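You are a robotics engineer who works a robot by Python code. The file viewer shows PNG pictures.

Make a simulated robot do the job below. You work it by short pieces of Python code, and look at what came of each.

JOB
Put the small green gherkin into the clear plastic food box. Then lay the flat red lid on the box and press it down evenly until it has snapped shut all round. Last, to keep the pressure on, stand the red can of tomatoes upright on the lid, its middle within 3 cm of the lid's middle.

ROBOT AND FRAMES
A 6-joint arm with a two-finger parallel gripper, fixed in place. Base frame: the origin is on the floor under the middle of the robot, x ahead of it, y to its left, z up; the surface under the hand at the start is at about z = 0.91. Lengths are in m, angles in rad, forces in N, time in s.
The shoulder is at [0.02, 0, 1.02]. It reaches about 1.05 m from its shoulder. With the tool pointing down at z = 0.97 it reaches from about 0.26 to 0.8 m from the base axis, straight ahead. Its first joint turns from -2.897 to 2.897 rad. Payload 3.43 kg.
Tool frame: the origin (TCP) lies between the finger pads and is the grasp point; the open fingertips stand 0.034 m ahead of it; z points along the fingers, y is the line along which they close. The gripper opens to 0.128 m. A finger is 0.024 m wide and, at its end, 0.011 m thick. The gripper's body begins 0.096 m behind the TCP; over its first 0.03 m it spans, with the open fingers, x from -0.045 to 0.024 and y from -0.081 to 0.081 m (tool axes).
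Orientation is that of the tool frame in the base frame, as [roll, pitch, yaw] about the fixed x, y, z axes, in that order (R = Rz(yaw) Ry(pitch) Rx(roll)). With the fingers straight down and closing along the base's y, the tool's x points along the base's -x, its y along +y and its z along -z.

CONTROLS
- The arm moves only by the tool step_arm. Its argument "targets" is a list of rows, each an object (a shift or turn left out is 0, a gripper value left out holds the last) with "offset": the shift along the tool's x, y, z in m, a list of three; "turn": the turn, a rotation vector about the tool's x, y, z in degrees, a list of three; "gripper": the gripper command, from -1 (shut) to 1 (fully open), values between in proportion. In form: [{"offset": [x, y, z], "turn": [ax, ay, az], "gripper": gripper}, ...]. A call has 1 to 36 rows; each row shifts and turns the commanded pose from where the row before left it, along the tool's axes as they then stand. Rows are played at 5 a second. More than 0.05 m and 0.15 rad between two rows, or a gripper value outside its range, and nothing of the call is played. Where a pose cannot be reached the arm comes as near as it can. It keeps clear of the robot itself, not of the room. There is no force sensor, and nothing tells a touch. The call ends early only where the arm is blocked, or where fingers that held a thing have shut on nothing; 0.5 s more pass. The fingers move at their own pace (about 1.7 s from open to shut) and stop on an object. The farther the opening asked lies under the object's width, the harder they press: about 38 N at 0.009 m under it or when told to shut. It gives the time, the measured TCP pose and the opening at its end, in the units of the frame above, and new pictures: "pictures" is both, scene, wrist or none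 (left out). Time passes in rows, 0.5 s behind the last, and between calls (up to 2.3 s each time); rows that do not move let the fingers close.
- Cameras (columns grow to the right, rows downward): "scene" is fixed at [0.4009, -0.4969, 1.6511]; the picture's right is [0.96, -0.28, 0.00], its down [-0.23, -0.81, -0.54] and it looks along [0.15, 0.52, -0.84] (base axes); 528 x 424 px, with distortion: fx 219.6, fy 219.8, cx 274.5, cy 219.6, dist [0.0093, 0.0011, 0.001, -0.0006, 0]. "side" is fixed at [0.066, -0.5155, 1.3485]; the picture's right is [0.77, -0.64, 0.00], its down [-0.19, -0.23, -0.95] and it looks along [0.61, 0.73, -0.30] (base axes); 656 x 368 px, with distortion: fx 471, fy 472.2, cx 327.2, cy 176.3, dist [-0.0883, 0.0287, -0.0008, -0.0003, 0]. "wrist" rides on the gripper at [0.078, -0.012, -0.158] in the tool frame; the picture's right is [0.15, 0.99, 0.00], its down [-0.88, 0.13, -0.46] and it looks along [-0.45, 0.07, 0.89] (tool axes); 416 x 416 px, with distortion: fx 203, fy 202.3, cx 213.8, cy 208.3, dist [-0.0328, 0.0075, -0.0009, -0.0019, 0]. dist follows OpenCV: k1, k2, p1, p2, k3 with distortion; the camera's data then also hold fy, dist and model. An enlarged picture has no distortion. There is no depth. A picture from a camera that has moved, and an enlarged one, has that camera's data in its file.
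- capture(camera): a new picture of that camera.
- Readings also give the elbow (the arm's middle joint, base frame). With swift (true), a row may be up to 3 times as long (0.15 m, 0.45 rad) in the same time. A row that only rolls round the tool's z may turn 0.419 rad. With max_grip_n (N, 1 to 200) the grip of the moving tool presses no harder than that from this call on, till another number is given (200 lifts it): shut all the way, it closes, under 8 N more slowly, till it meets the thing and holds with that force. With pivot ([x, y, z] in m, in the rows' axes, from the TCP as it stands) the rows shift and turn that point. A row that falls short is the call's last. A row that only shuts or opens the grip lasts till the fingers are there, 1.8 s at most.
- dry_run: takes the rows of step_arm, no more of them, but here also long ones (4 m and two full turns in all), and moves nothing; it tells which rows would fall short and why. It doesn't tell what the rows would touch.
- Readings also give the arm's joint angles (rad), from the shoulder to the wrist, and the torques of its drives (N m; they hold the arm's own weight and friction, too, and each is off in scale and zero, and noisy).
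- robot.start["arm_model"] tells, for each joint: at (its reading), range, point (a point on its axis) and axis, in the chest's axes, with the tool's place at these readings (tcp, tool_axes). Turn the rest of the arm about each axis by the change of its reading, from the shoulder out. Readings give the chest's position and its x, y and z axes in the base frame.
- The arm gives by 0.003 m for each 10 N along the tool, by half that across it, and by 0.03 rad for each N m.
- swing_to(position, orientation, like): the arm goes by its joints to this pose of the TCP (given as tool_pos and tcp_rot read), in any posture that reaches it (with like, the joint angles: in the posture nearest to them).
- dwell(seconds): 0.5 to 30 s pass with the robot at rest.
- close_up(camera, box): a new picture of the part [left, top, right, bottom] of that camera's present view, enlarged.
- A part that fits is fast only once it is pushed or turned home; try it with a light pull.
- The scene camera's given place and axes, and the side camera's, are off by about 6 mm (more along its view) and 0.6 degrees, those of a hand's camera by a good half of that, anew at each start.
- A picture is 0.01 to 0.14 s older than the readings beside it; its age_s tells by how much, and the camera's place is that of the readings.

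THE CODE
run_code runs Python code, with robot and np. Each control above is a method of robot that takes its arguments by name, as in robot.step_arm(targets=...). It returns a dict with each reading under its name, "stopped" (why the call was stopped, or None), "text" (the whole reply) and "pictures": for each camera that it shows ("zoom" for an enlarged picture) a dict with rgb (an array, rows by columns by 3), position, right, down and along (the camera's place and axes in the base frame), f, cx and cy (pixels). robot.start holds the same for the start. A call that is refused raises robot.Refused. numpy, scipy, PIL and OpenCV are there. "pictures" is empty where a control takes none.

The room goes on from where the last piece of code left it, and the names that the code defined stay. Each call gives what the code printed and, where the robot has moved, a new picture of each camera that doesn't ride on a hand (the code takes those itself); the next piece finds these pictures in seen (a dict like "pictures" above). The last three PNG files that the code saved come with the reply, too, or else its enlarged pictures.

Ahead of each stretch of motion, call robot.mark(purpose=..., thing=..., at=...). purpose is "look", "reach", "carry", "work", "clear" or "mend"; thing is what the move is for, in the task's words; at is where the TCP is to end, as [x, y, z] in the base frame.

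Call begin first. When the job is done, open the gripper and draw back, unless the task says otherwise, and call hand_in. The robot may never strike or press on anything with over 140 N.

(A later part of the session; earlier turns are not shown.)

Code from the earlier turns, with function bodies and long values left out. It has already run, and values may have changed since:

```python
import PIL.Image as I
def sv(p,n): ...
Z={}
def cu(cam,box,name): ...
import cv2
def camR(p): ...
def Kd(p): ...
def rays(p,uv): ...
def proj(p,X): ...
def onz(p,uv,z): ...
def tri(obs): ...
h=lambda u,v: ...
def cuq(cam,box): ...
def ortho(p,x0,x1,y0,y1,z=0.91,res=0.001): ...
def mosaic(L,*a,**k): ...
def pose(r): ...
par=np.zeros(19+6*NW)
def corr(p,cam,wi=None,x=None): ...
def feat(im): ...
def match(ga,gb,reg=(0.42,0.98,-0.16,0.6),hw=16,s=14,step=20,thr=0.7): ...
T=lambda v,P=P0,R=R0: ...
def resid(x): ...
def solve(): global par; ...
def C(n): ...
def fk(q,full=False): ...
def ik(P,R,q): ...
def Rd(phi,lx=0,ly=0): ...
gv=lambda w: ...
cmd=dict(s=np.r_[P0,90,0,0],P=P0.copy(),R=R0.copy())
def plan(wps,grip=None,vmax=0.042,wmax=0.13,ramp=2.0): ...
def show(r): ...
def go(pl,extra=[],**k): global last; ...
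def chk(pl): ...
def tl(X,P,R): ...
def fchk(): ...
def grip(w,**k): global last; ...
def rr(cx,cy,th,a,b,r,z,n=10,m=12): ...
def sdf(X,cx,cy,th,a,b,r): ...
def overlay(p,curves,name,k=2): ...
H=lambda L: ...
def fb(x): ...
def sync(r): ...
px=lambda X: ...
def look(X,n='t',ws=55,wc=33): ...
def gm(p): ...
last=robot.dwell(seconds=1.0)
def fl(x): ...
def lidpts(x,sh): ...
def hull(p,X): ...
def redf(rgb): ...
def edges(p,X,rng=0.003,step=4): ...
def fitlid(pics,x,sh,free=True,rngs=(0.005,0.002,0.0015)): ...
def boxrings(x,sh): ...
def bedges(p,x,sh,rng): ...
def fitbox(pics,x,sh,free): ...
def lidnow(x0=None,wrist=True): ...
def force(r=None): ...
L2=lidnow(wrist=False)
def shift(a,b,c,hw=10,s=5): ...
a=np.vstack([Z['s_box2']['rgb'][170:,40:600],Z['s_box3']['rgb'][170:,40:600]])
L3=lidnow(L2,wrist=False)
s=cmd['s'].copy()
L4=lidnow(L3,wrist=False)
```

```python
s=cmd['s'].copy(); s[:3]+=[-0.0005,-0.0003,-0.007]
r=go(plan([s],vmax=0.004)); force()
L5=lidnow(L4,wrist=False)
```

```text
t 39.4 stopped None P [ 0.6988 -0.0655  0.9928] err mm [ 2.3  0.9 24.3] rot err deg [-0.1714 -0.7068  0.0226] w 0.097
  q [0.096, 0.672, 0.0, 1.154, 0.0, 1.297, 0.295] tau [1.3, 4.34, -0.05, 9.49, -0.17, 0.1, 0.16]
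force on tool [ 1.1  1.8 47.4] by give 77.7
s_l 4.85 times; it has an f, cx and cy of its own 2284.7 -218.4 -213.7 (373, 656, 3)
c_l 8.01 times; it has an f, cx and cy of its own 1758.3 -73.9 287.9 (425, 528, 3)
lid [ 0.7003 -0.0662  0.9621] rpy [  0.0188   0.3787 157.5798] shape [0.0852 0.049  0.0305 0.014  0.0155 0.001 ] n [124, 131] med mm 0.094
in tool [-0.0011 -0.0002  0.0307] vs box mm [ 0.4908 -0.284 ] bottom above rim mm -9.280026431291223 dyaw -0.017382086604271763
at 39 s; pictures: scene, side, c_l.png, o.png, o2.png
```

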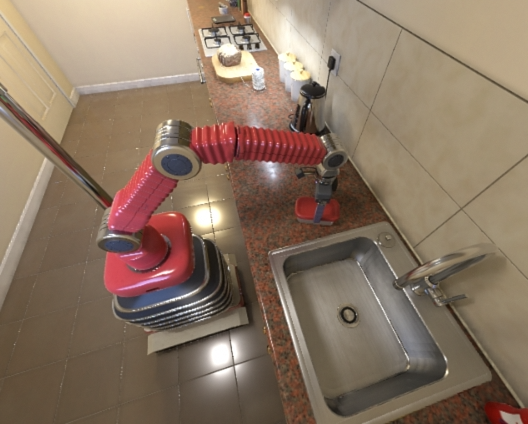

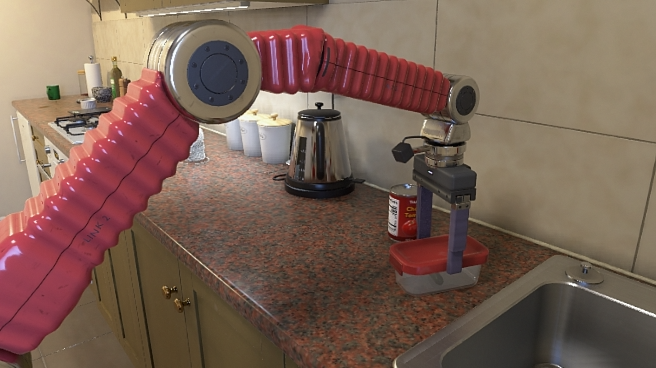

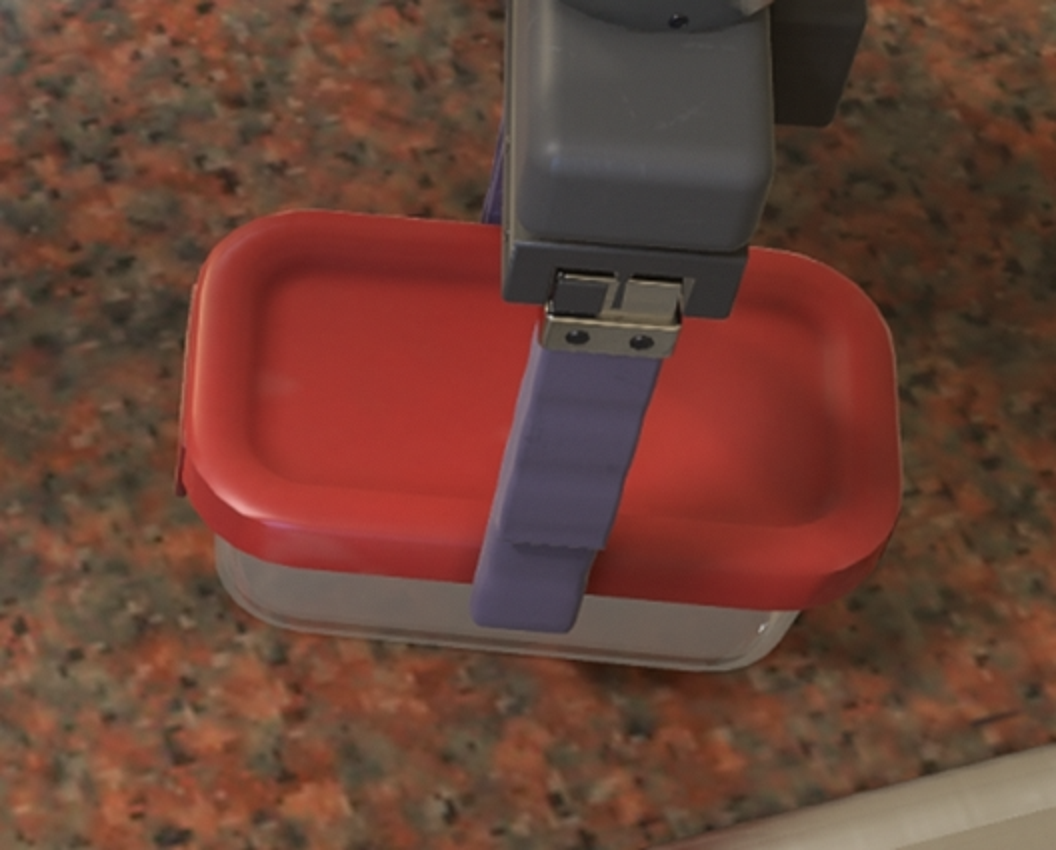

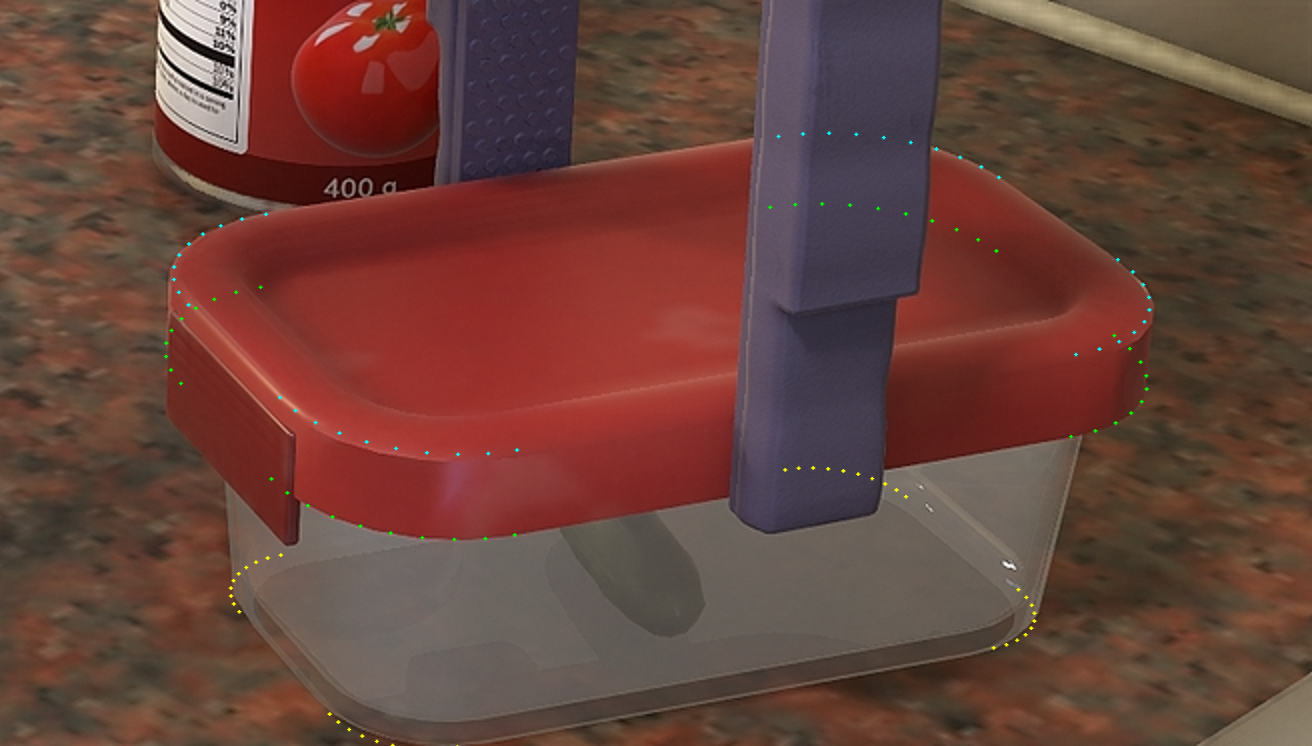

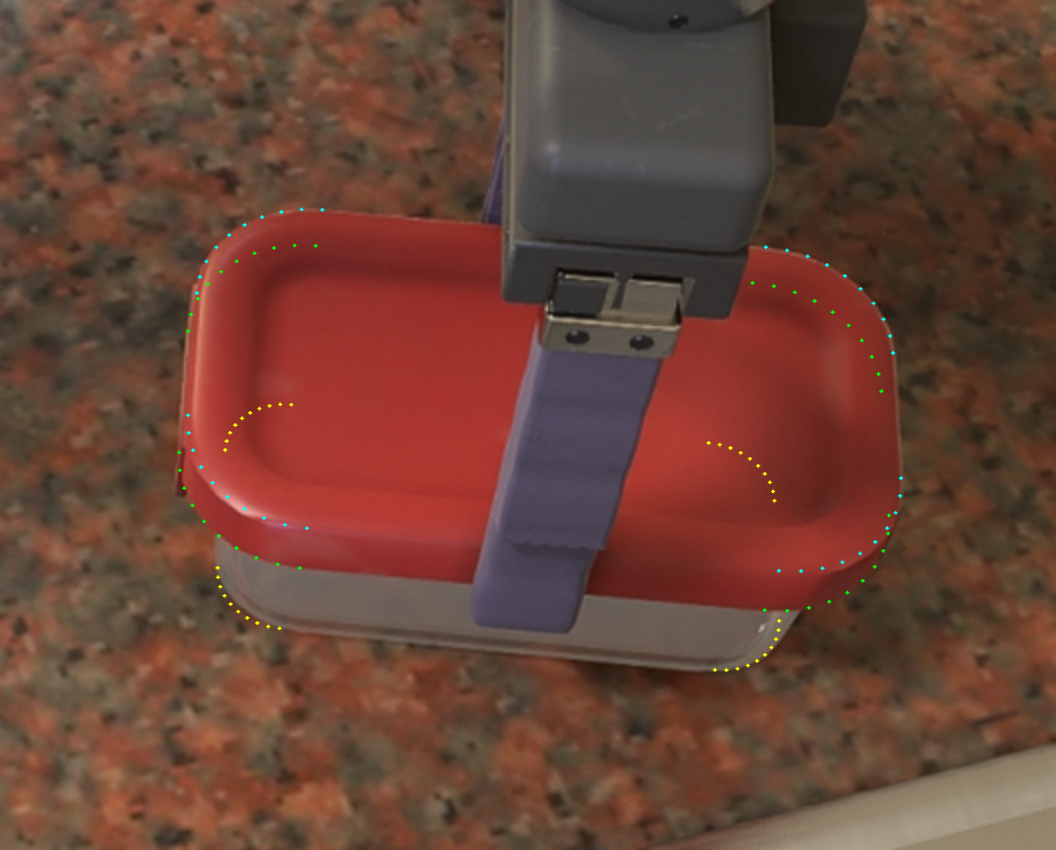

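```python
Z['s_seat']=Z['s_l']; Z['c_seat']=Z['c_l']
r=go(plan([[0.6988,-0.0657,0.9935,67.6,0.9,0],[0.6988,-0.0657,1.0015,67.6,0.9,0]],vmax=0.008)); force()
x0=L5.copy(); x0[2]+=0.008
L6=lidnow(x0,wrist=False)
```

```text
t 41.0 stopped None P [ 0.7008 -0.0656  1.0017] err mm [2.  0.1 0.2] rot err deg [-0.0842  0.0052 -0.0353] w 0.0969
  q [0.096, 0.668, 0.0, 1.133, 0.0, 1.321, 0.295] tau [-0.15, -28.01, -0.12, -10.26, 0.07, -0.1, 0.16]
force on tool [-0.1 -0.  -0.1] by give -2.7
s_l 4.85 times; it has an f, cx and cy of its own 2284.7 -218.4 -213.7 (373, 656, 3)
c_l 8.01 times; it has an f, cx and cy of its own 1758.3 -73.9 287.9 (425, 528, 3)
lid [ 0.7016 -0.0662  0.971 ] rpy [  0.0753  -0.1119 157.5971] shape [0.0852 0.049  0.0305 0.014  0.0155 0.001 ] n [110, 118] med mm 0.095
in tool [-0.0005 -0.0004  0.0307] vs box mm [ 1.7621 -0.2209] bottom above rim mm -0.3194704545095295 dyaw -2.215434136587646e-06
at 41 s; pictures: scene, side, c_l.png, o.png, o2.png
```

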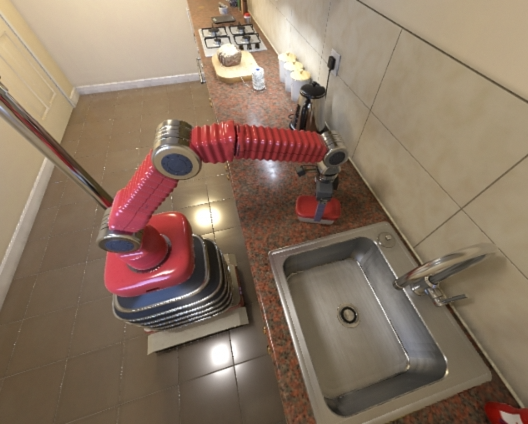

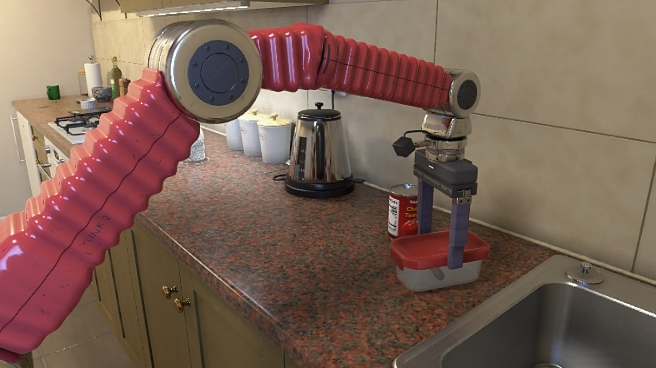

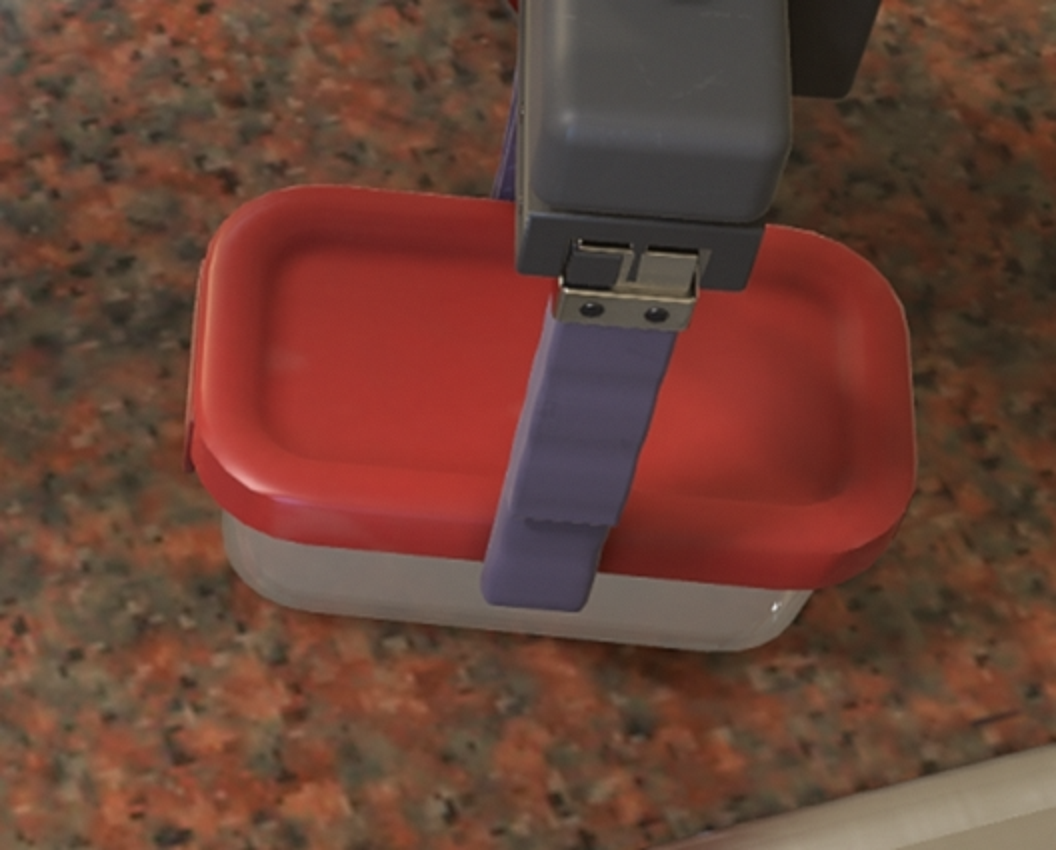

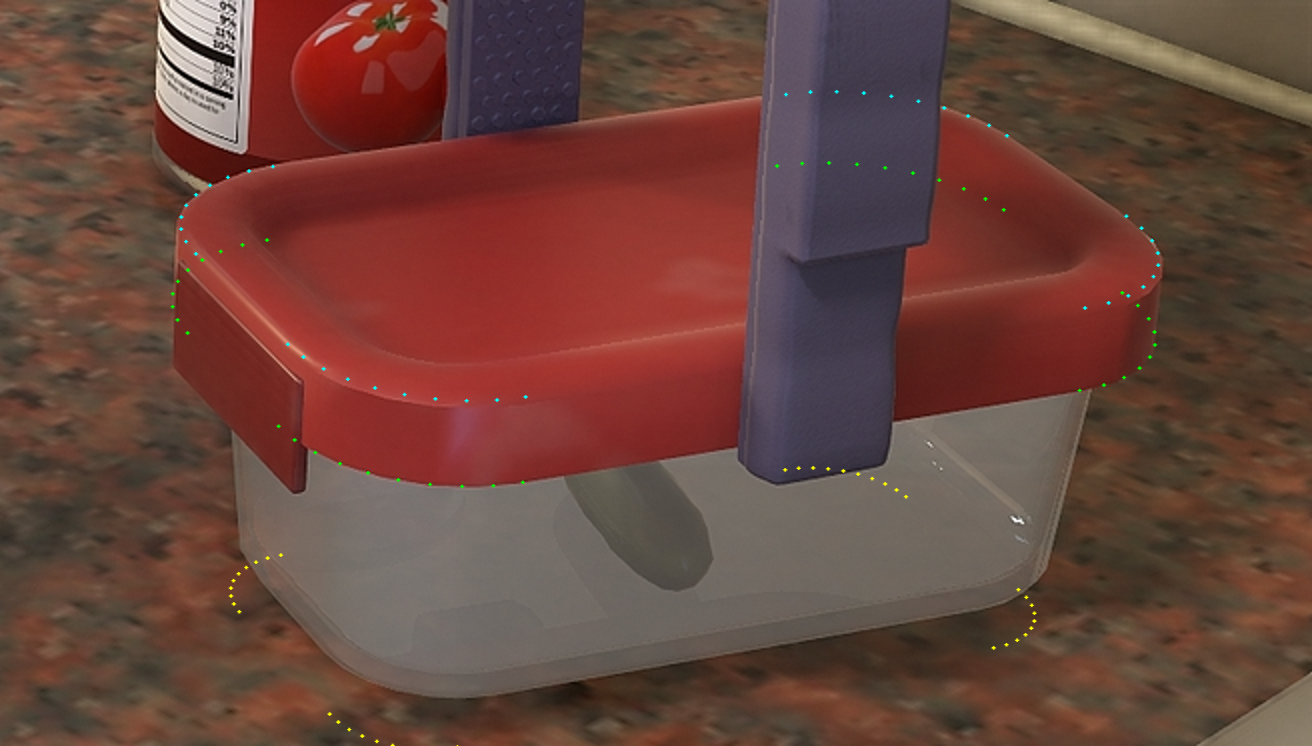

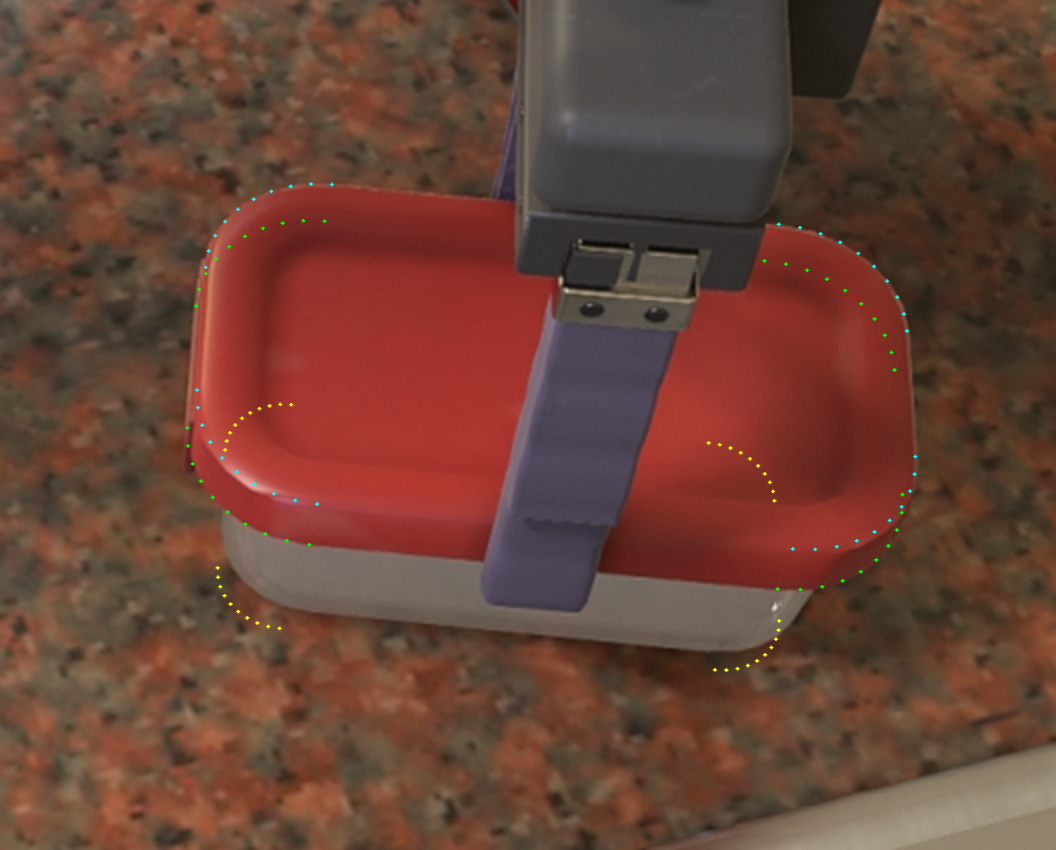

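```python
r=go(plan([[0.6985,-0.0657,0.9918,67.6,1.2,0]],vmax=0.005)); force()
robot.mark(purpose='clear',thing='flat red lid',at=[0.70,-0.066,1.025])
grip(0.114)
x0=L5.copy(); L7=lidnow(x0,wrist=False)
ax=np.array([np.cos(L7[5]-np.pi),np.sin(L7[5]-np.pi)]); pe=L7[:2]+0.051*ax; print(pe)
robot.mark(purpose='reach',thing='flat red lid',at=[pe[0],pe[1],1.012])
pl=plan([[0.701,-0.0665,1.022,67.6,1,0],[0.722,-0.075,1.034,67.6,0.3,0],[pe[0]-0.001,pe[1],1.024,67.6,0,0]],vmax=0.011,grip=lambda t,s:0.036 if s[0]>0.7025 else None)
print(len(pl[0])); r=go(pl); tau0=np.array(r['joint torques'])
L8=lidnow(L7)
```

```text
t 42.1 stopped None P [ 0.7    -0.0668  0.9934] err mm [ 1.5 -1.1  1.6] rot err deg [-0.1278  0.1992 -0.0357] w 0.0969
  q [0.098, 0.67, 0.0, 1.152, 0.0, 1.299, 0.293] tau [-0.1, -28.08, -0.38, -9.78, 0.05, 0.05, 0.21]
force on tool [ 1.1 -0.1 -0.2] by give 2.0
t 43.1 stopped None P [ 0.7003 -0.0668  0.993 ] err mm [ 1.8 -1.1  1.2] rot err deg [-0.1278  0.1992 -0.0357] w 0.1139
  q [0.098, 0.672, 0.0, 1.15, 0.0, 1.3, 0.295] tau [-0.16, -27.37, -0.02, -9.95, 0.08, -0.08, 0.17]
s_l 4.85 times; it has an f, cx and cy of its own 2284.7 -218.4 -213.7 (373, 656, 3)
c_l 8.01 times; it has an f, cx and cy of its own 1758.3 -73.9 287.9 (425, 528, 3)
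lid [ 0.7013 -0.0668  0.9623] rpy [  0.1236  -0.0043 157.619 ] shape [0.0852 0.049  0.0305 0.014  0.0155 0.001 ] n [113, 123] med mm 0.086
in tool [-0.0004  0.0003  0.0307] vs box mm [ 1.4597 -0.826 ] bottom above rim mm -9.080903674187567 dyaw 0.021816396983211916
[ 0.7484 -0.0862]
10
t 45.5 stopped None P [ 0.7489 -0.085   1.0241] err mm [1.4522 1.2004 0.1   ] rot err deg [ 0.1247 -0.2374 -0.0363] w 0.0358
  q [0.117, 0.869, 0.0, 0.728, 0.002, 1.541, 0.274] tau [0.06, -31.02, -0.03, -9.69, 0.02, -0.17, 0.19]
s_l 4.85 times; it has an f, cx and cy of its own 2284.7 -218.4 -213.7 (373, 656, 3)
c_l 8.01 times; it has an f, cx and cy of its own 1758.3 -73.9 287.9 (425, 528, 3)
lid [ 0.7011 -0.0667  0.9621] rpy [  0.2671  -0.0756 157.6147] shape [0.0852 0.049  0.0305 0.014  0.0155 0.001 ] n [119, 156] med mm 0.068
in tool [ 0.0513 -0.0016  0.0618] vs box mm [ 1.307  -0.7877] bottom above rim mm -9.225419689913416 dyaw 0.017528713780393446
w_l2 1.55 times; it has an f, cx and cy of its own 315.4 204.9 229.0 (416, 416, 3)
at 46 s; pictures: scene, side, w_l2.png, o.png, o2.png
```

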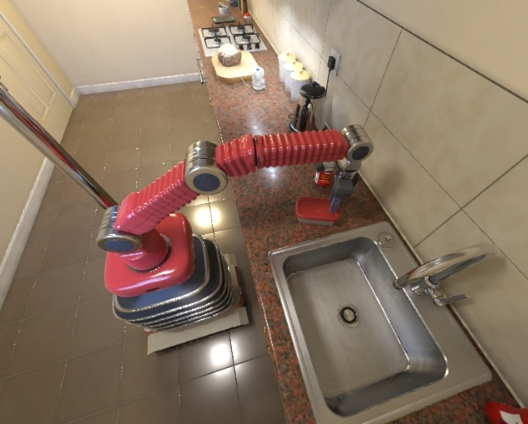

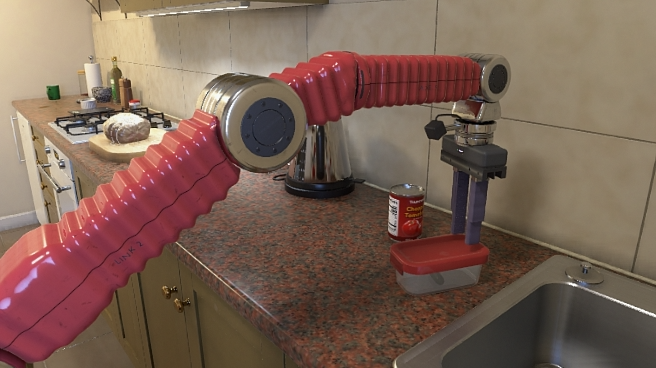

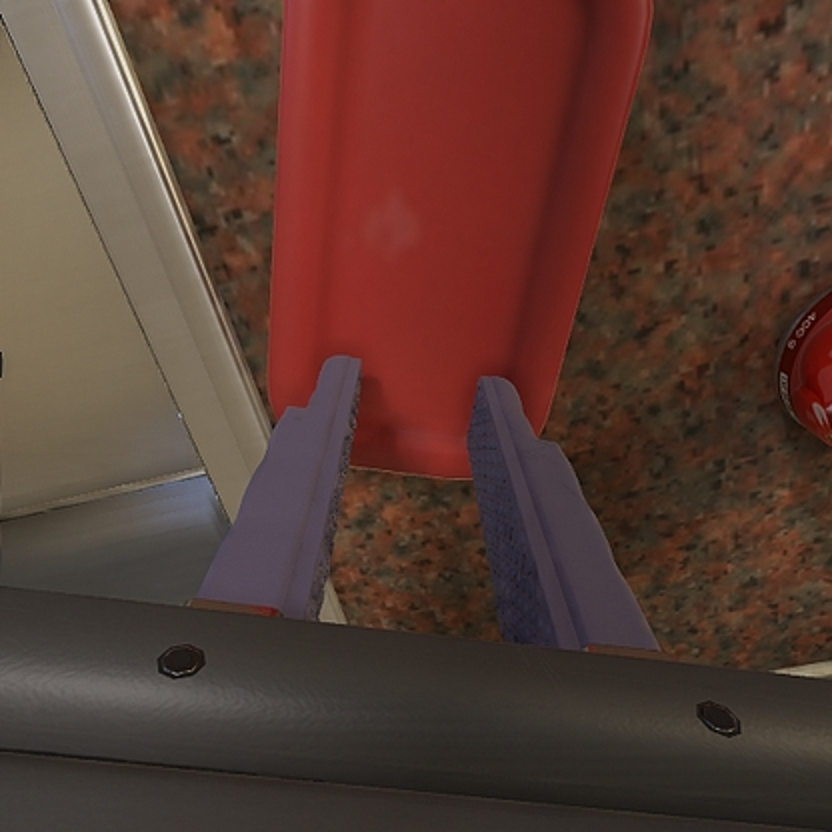

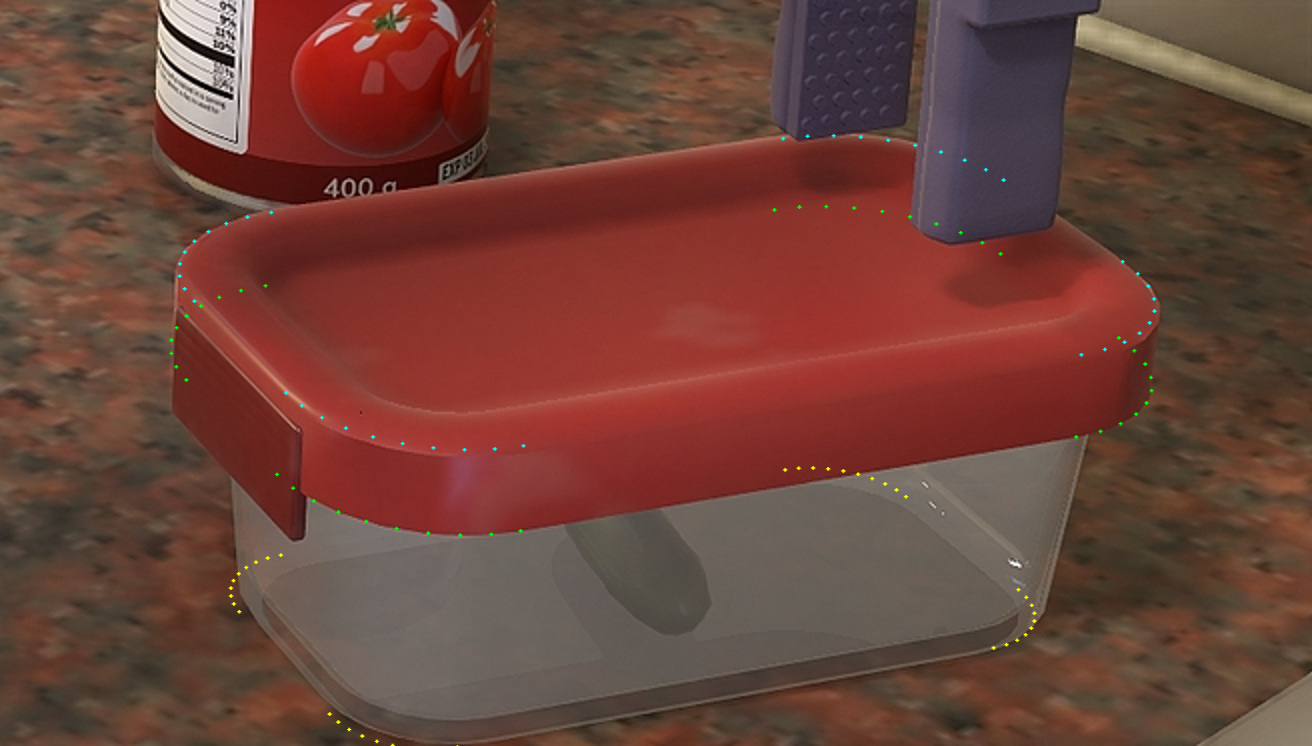

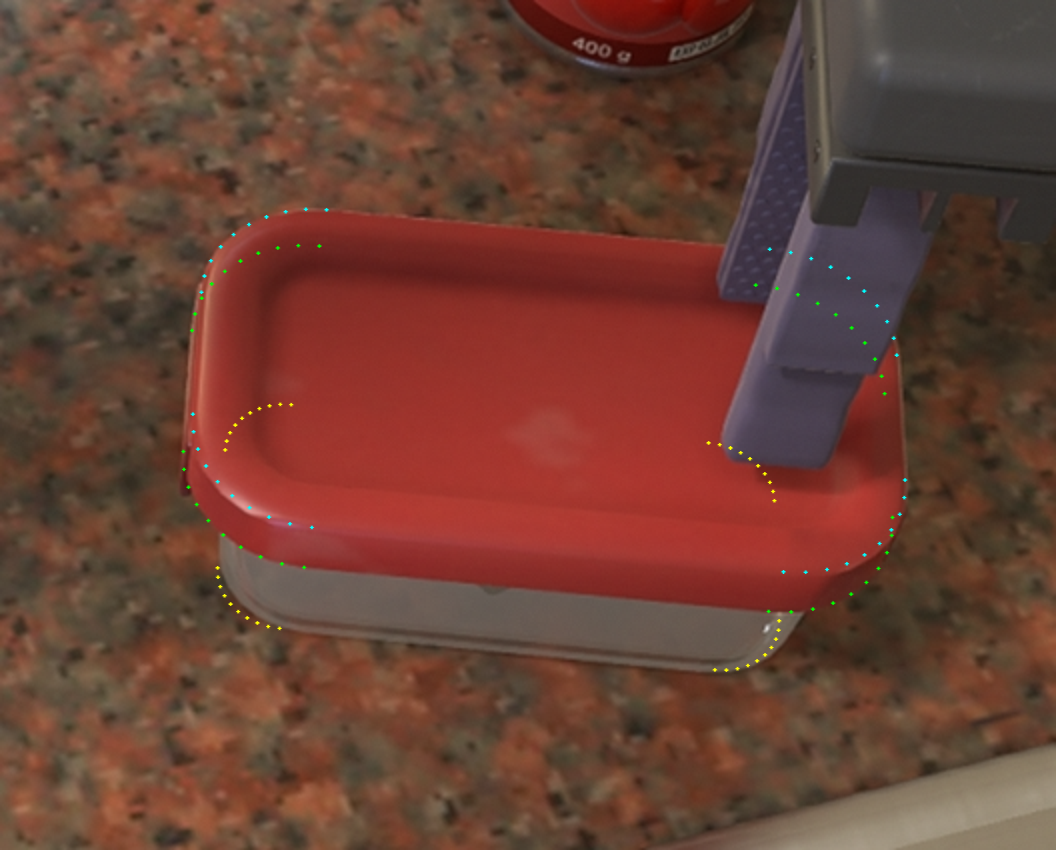

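```python
robot.mark(purpose='work',thing='flat red lid',at=[pe[0],pe[1],1.009])
r=go(plan([[pe[0]-0.002,pe[1]-0.0005,1.008,67.6,0,0],[pe[0]-0.004,pe[1]-0.0005,0.989,67.6,0,0]],vmax=0.007)); force()
L9=lidnow(L8,wrist=False)
```

```text
t 47.3 stopped None P [ 0.7478 -0.0873  1.007 ] err mm [ 3.3522 -0.5996 18.    ] rot err deg [-0.1725 -1.1066 -0.0914] w 0.0358
  q [0.119, 0.848, 0.0, 0.805, 0.0, 1.47, 0.272] tau [0.64, -6.09, -0.38, 5.68, -0.28, 2.01, 0.23]
force on tool [ 7.4 -0.  33.7] by give 56.7
s_l 4.85 times; it has an f, cx and cy of its own 2284.7 -218.4 -213.7 (373, 656, 3)
c_l 8.01 times; it has an f, cx and cy of its own 1758.3 -73.9 287.9 (425, 528, 3)
lid [ 0.7011 -0.0669  0.962 ] rpy [  0.1407  -0.2326 157.5945] shape [0.0852 0.049  0.0305 0.014  0.0155 0.001 ] n [118, 160] med mm 0.065
in tool [0.0518 0.0008 0.044 ] vs box mm [ 1.2801 -0.9693] bottom above rim mm -9.337333067917065 dyaw -0.002685650432198372
at 47 s; pictures: scene, side, c_l.png, o.png, o2.png
```

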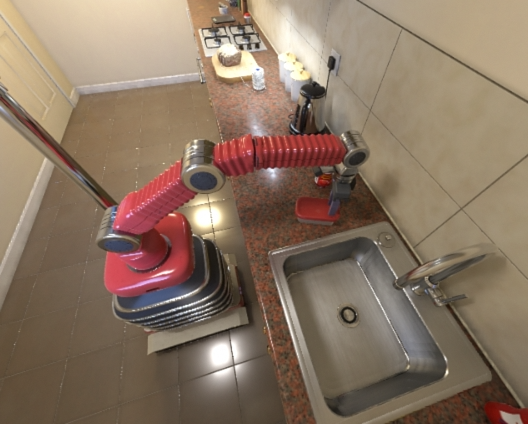

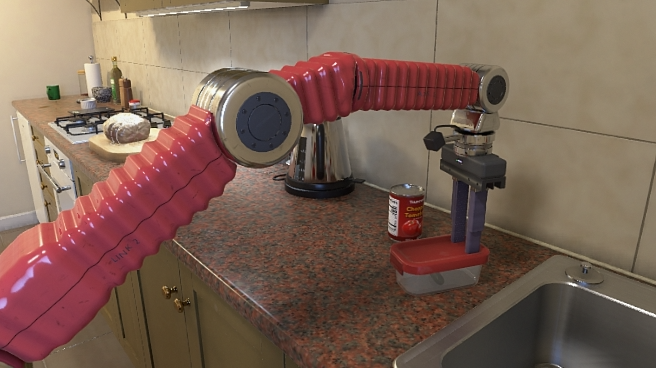

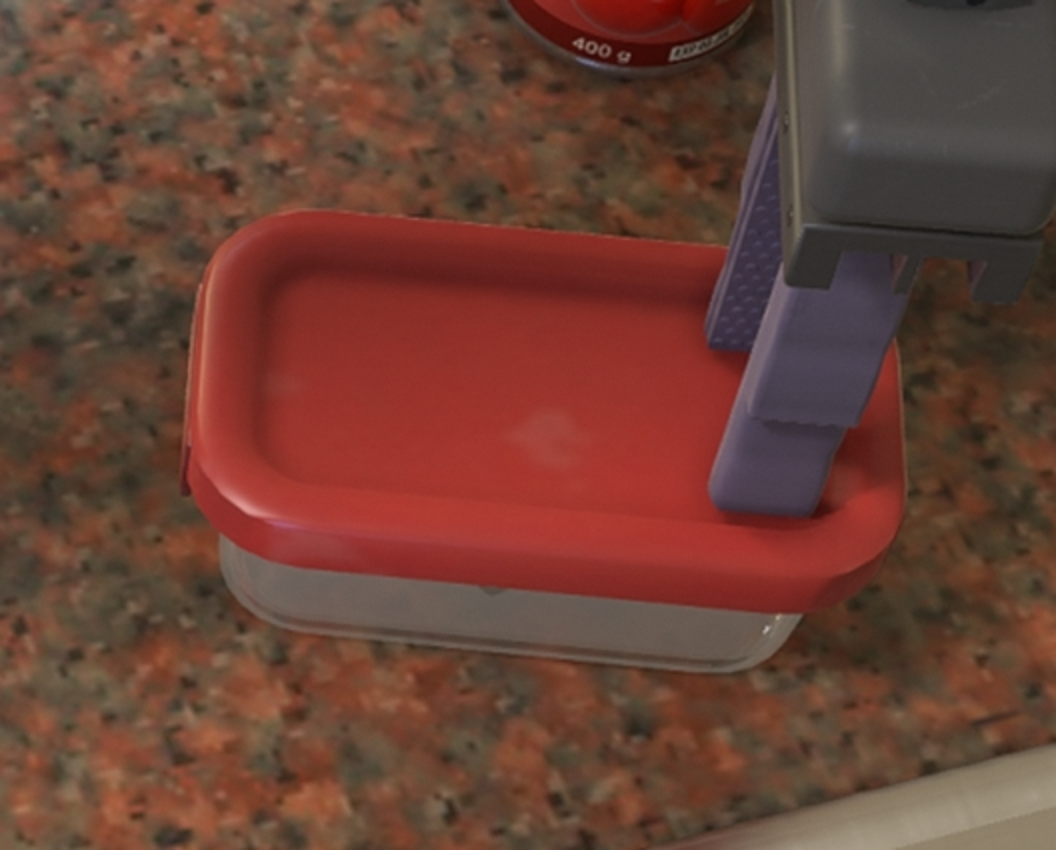

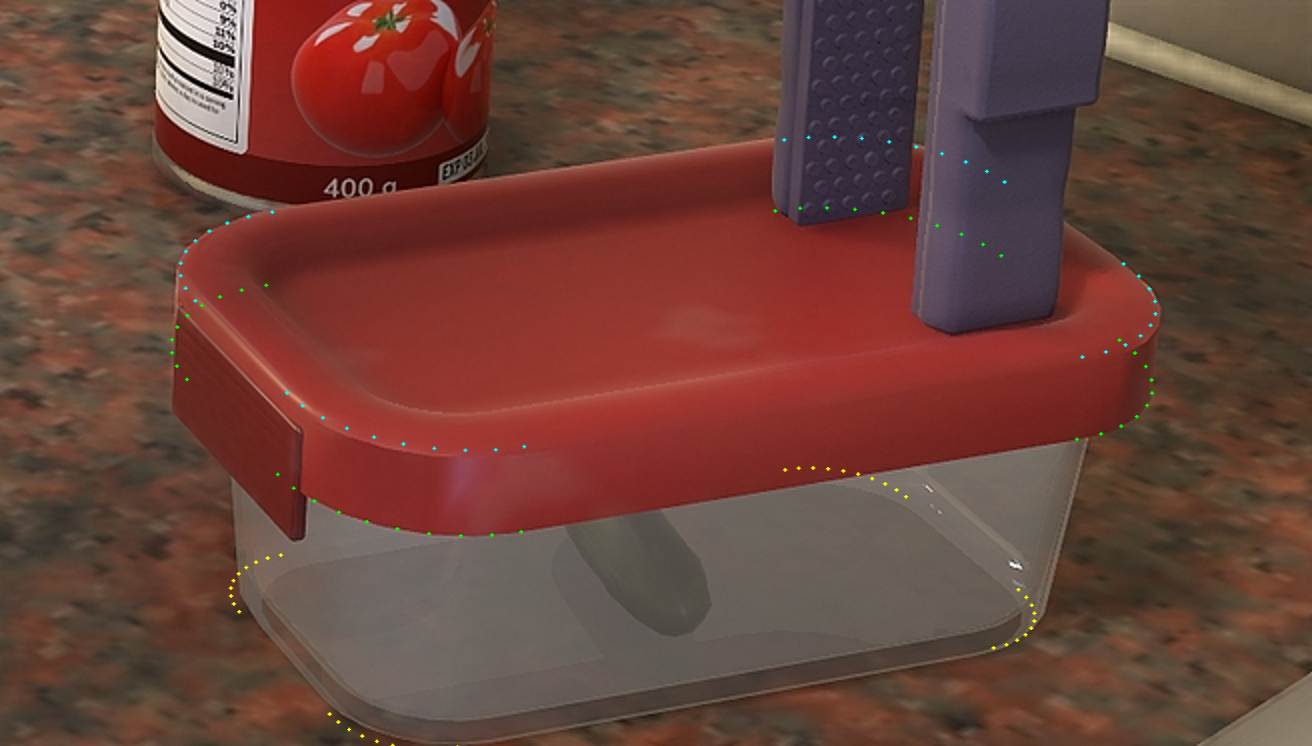

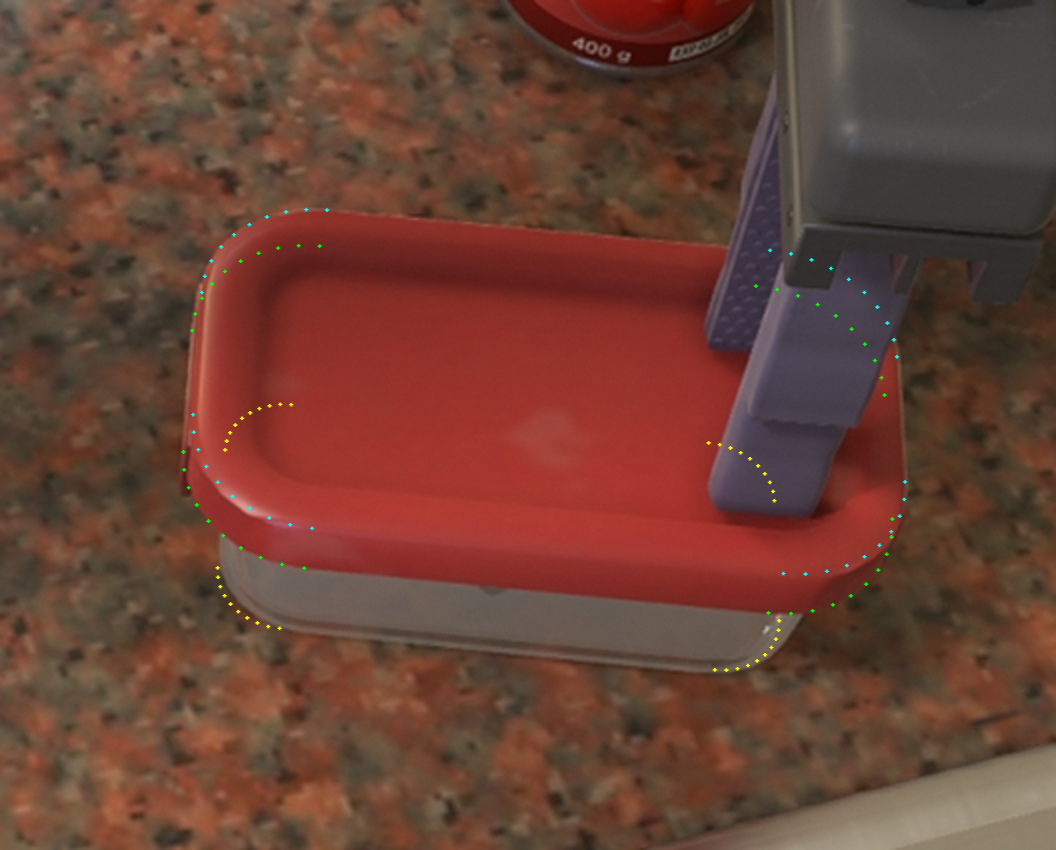

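```python
can,e=tri([(C('c_can'),h(633,265)),(C('s_can'),h(779,123))]); print(can)
pl=plan([[0.742,-0.083,1.035,68.5,2,0],[0.715,0.015,1.06,80,15,0],[0.722,0.096,1.045,89,24,0],[0.765,can[1],1.014,90,25,0],[can[0]-0.0005,can[1],0.985,90,25,0]],vmax=0.03,grip=lambda t,s:0.122 if s[2]>1.03 else None)
def clr(Q,w):
    m=1
    for s in Q:
        R=Rd(*s[3:]); pts=np.array([[x,sy*(w/2+t),z] for x in(-.012,0,.012) for sy in(-1,1) for t in (0,.016) for z in np.linspace(-0.09,0.034,8)])@R.T+s[:3]
        d=np.hypot(np.maximum(np.linalg.norm(pts[:,:2]-can[:2],axis=1)-0.038,0),np.maximum(pts[:,2]-can[2],0)); m=min(m,d.min())
    return m
Q=pl[1]; Qs=np.array([Q[max(0,i-1):i+2].mean(0) for i in range(len(Q))])
print(len(Q),clr(Q,0.122),clr(Qs,0.122)); t=robot.dry_run(targets=pl[0])['text']; print(t)
assert clr(Qs,0.122)>0.012 and 'every row' in t
robot.mark(purpose='reach',thing='red can of tomatoes',at=[can[0],can[1],0.985])
r=go(pl)
cu('wrist',[85,65,345,325],'w_t'); look([can[0],can[1],0.975],ws=75)
```

```text
[0.8061 0.1024 1.0199]
14 0.023002819265202964 0.022958796101468552
every row is in reach
t 50.5 stopped None P [0.8051 0.1008 0.9865] err mm [-0.5092 -1.6078  1.5   ] rot err deg [-0.0827  0.019   0.0527] w 0.1217
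  q [-0.148, 0.714, 0.0, 1.155, -0.086, 0.841, 0.192] tau [-0.49, -29.08, -0.33, -10.11, -0.07, -0.69, 0.24]
w_t 1.55 times; it has an f, cx and cy of its own 315.4 204.9 229.0 (416, 416, 3)
s_t 4.32 times; it has an f, cx and cy of its own 2034.2 -17.8 41.5 (373, 656, 3)
c_t 8.01 times; it has an f, cx and cy of its own 1758.3 -143.8 590.8 (425, 528, 3)
at 50 s; pictures: scene, side, w_t.png, s_t.png, c_t.png
```

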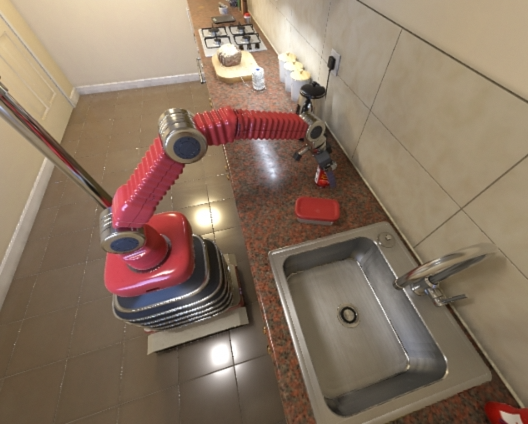

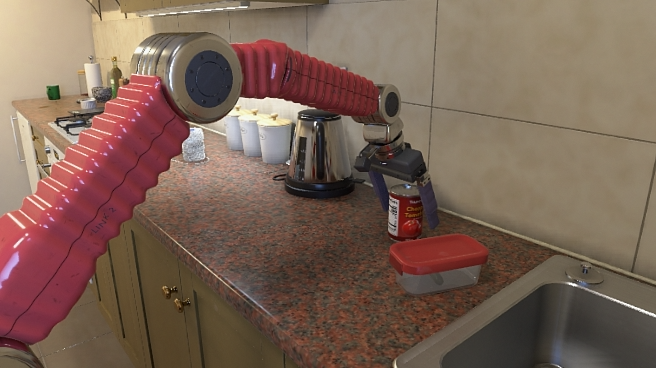

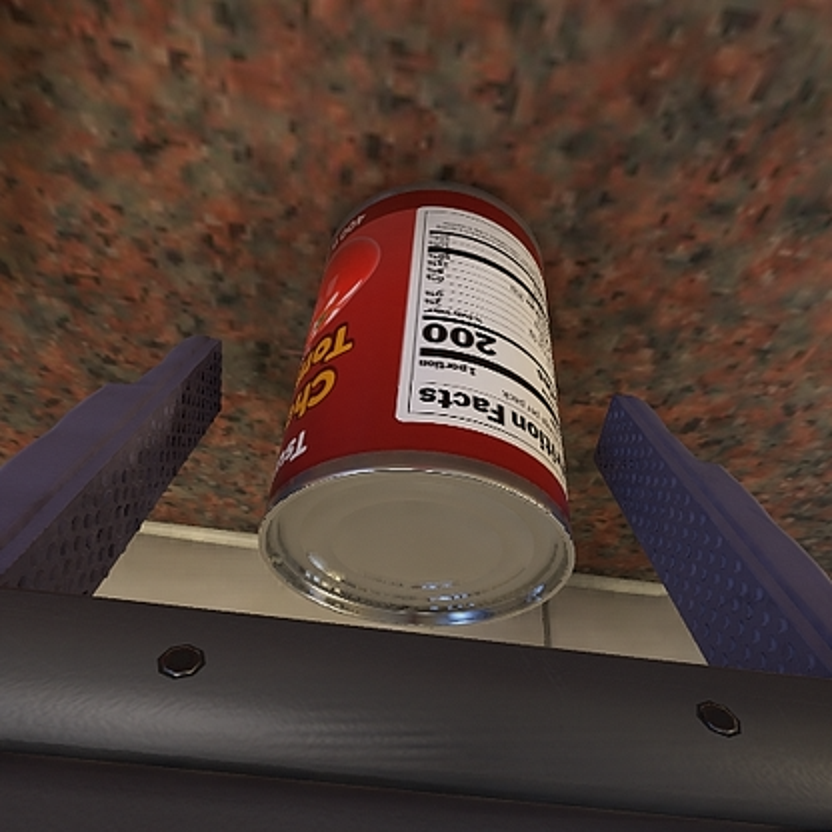

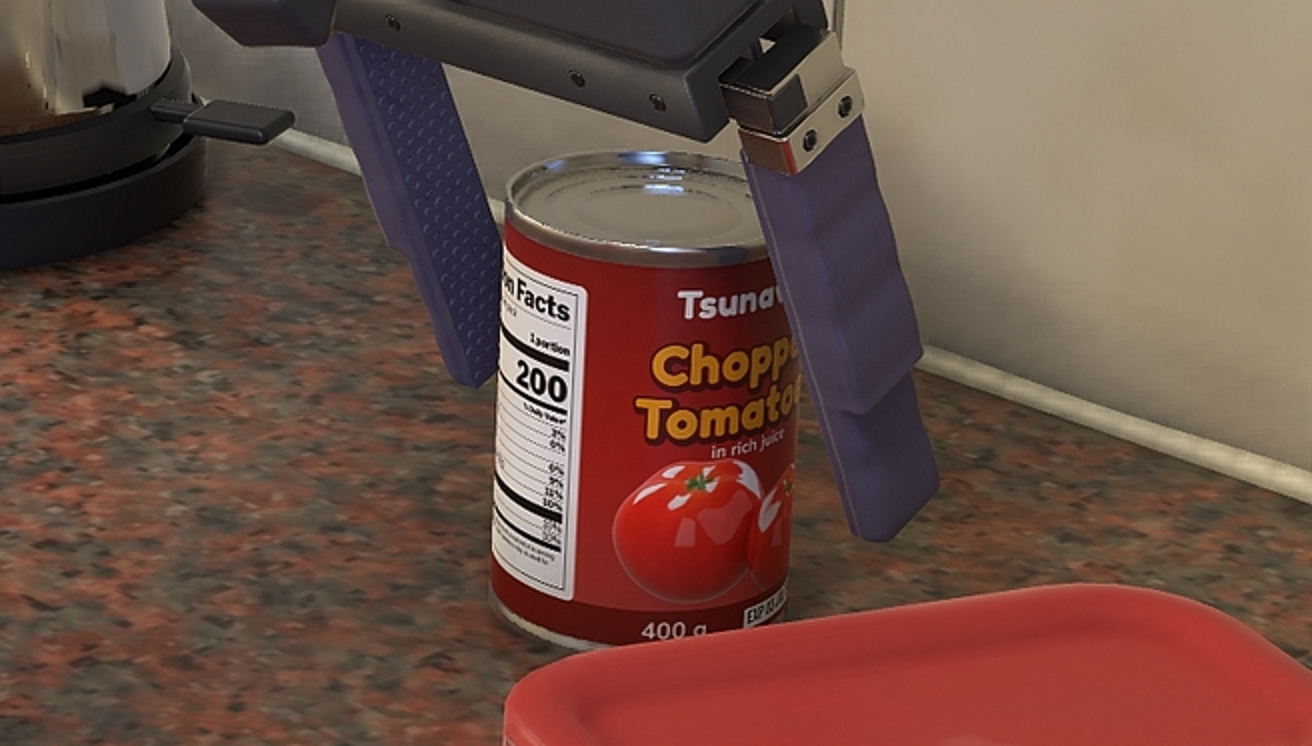

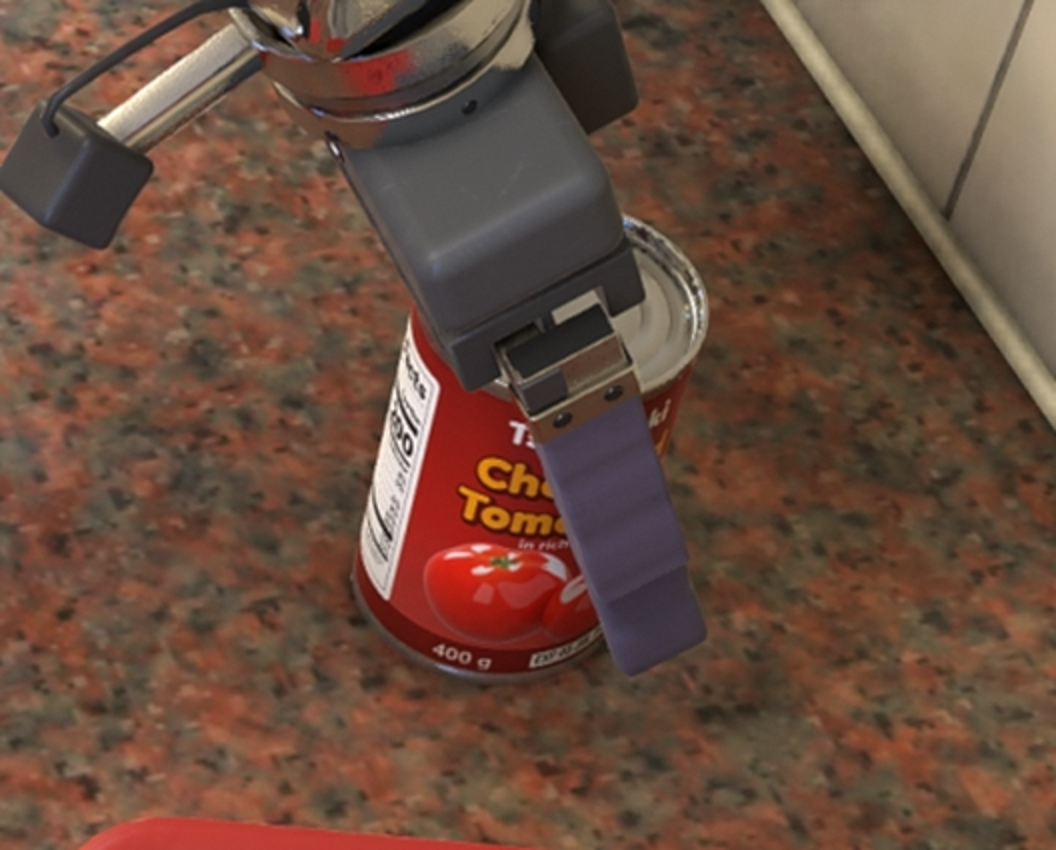

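```python
grip(0,max_grip_n=32); Pg,Rg=pose(last)
cu('wrist',[85,65,345,325],'w_c0')
assert 0.068<last['gripper_width']<0.08
pl=plan([[0.799,0.096,1.035,90,25,0],[0.765,0.04,1.087,90,25,0],[0.711,-0.051,1.09,90,25,0],[0.7002,-0.0672,1.064,90,25,0]],vmax=0.028)
t=robot.dry_run(targets=pl[0])['text']; print(len(pl[0]),t); assert 'every row' in t
robot.mark(purpose='carry',thing='red can of tomatoes',at=[0.7005,-0.067,1.051])
r=go(pl); tau0=np.array(r['joint torques']); P,R=pose(r)
def canrings(P,R):
    t=np.linspace(0,2*np.pi,40); o=[]
    for z in (par[18],can[2]):
        X=np.c_[can[0]+0.0375*np.cos(t),can[1]+0.0375*np.sin(t),np.full(40,z)]; o.append((X-Pg)@Rg@R.T+P)
    return o
cu('wrist',[85,65,345,325],'w_c1'); look([0.70,-0.067,1.02],ws=105,wc=42)
cr=canrings(P,R); print(cr[0][:-1].mean(0),cr[1][:-1].mean(0))
overlay(C('s_t'),cr,'o.png'); overlay(C('c_t'),cr,'o2.png');
```

```text
t 52.5 stopped None P [0.8058 0.1013 0.9847] err mm [ 0.1908 -1.1078 -0.3   ] rot err deg [ 0.0308  0.1336 -0.0196] w 0.0742
  q [-0.147, 0.716, 0.0, 1.152, -0.082, 0.845, 0.188] tau [-0.36, -30.0, -0.29, -11.56, -0.14, -0.94, 0.25]
w_c0 1.55 times; it has an f, cx and cy of its own 315.4 204.9 229.0 (416, 416, 3)
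12 every row is in reach
t 55.4 stopped None P [ 0.7038 -0.064   1.0655] err mm [3.6 3.2 1.5] rot err deg [ 0.0308  0.1336 -0.0196] w 0.0742
  q [0.113, 0.382, 0.0, 1.489, 0.063, 0.841, -0.145] tau [0.21, -25.08, -0.23, -12.61, 0.2, -1.19, 0.17]
w_c1 1.55 times; it has an f, cx and cy of its own 315.4 204.9 229.0 (416, 416, 3)
s_t 3.05 times; it has an f, cx and cy of its own 1435.2 -27.2 28.0 (373, 656, 3)
c_t 6.29 times; it has an f, cx and cy of its own 1380.9 -18.9 329.9 (425, 528, 3)
[ 0.7041 -0.0629  0.9922] [ 0.7041 -0.0629  1.1007]
at 55 s; pictures: scene, side, c_t.png, o.png, o2.png
```

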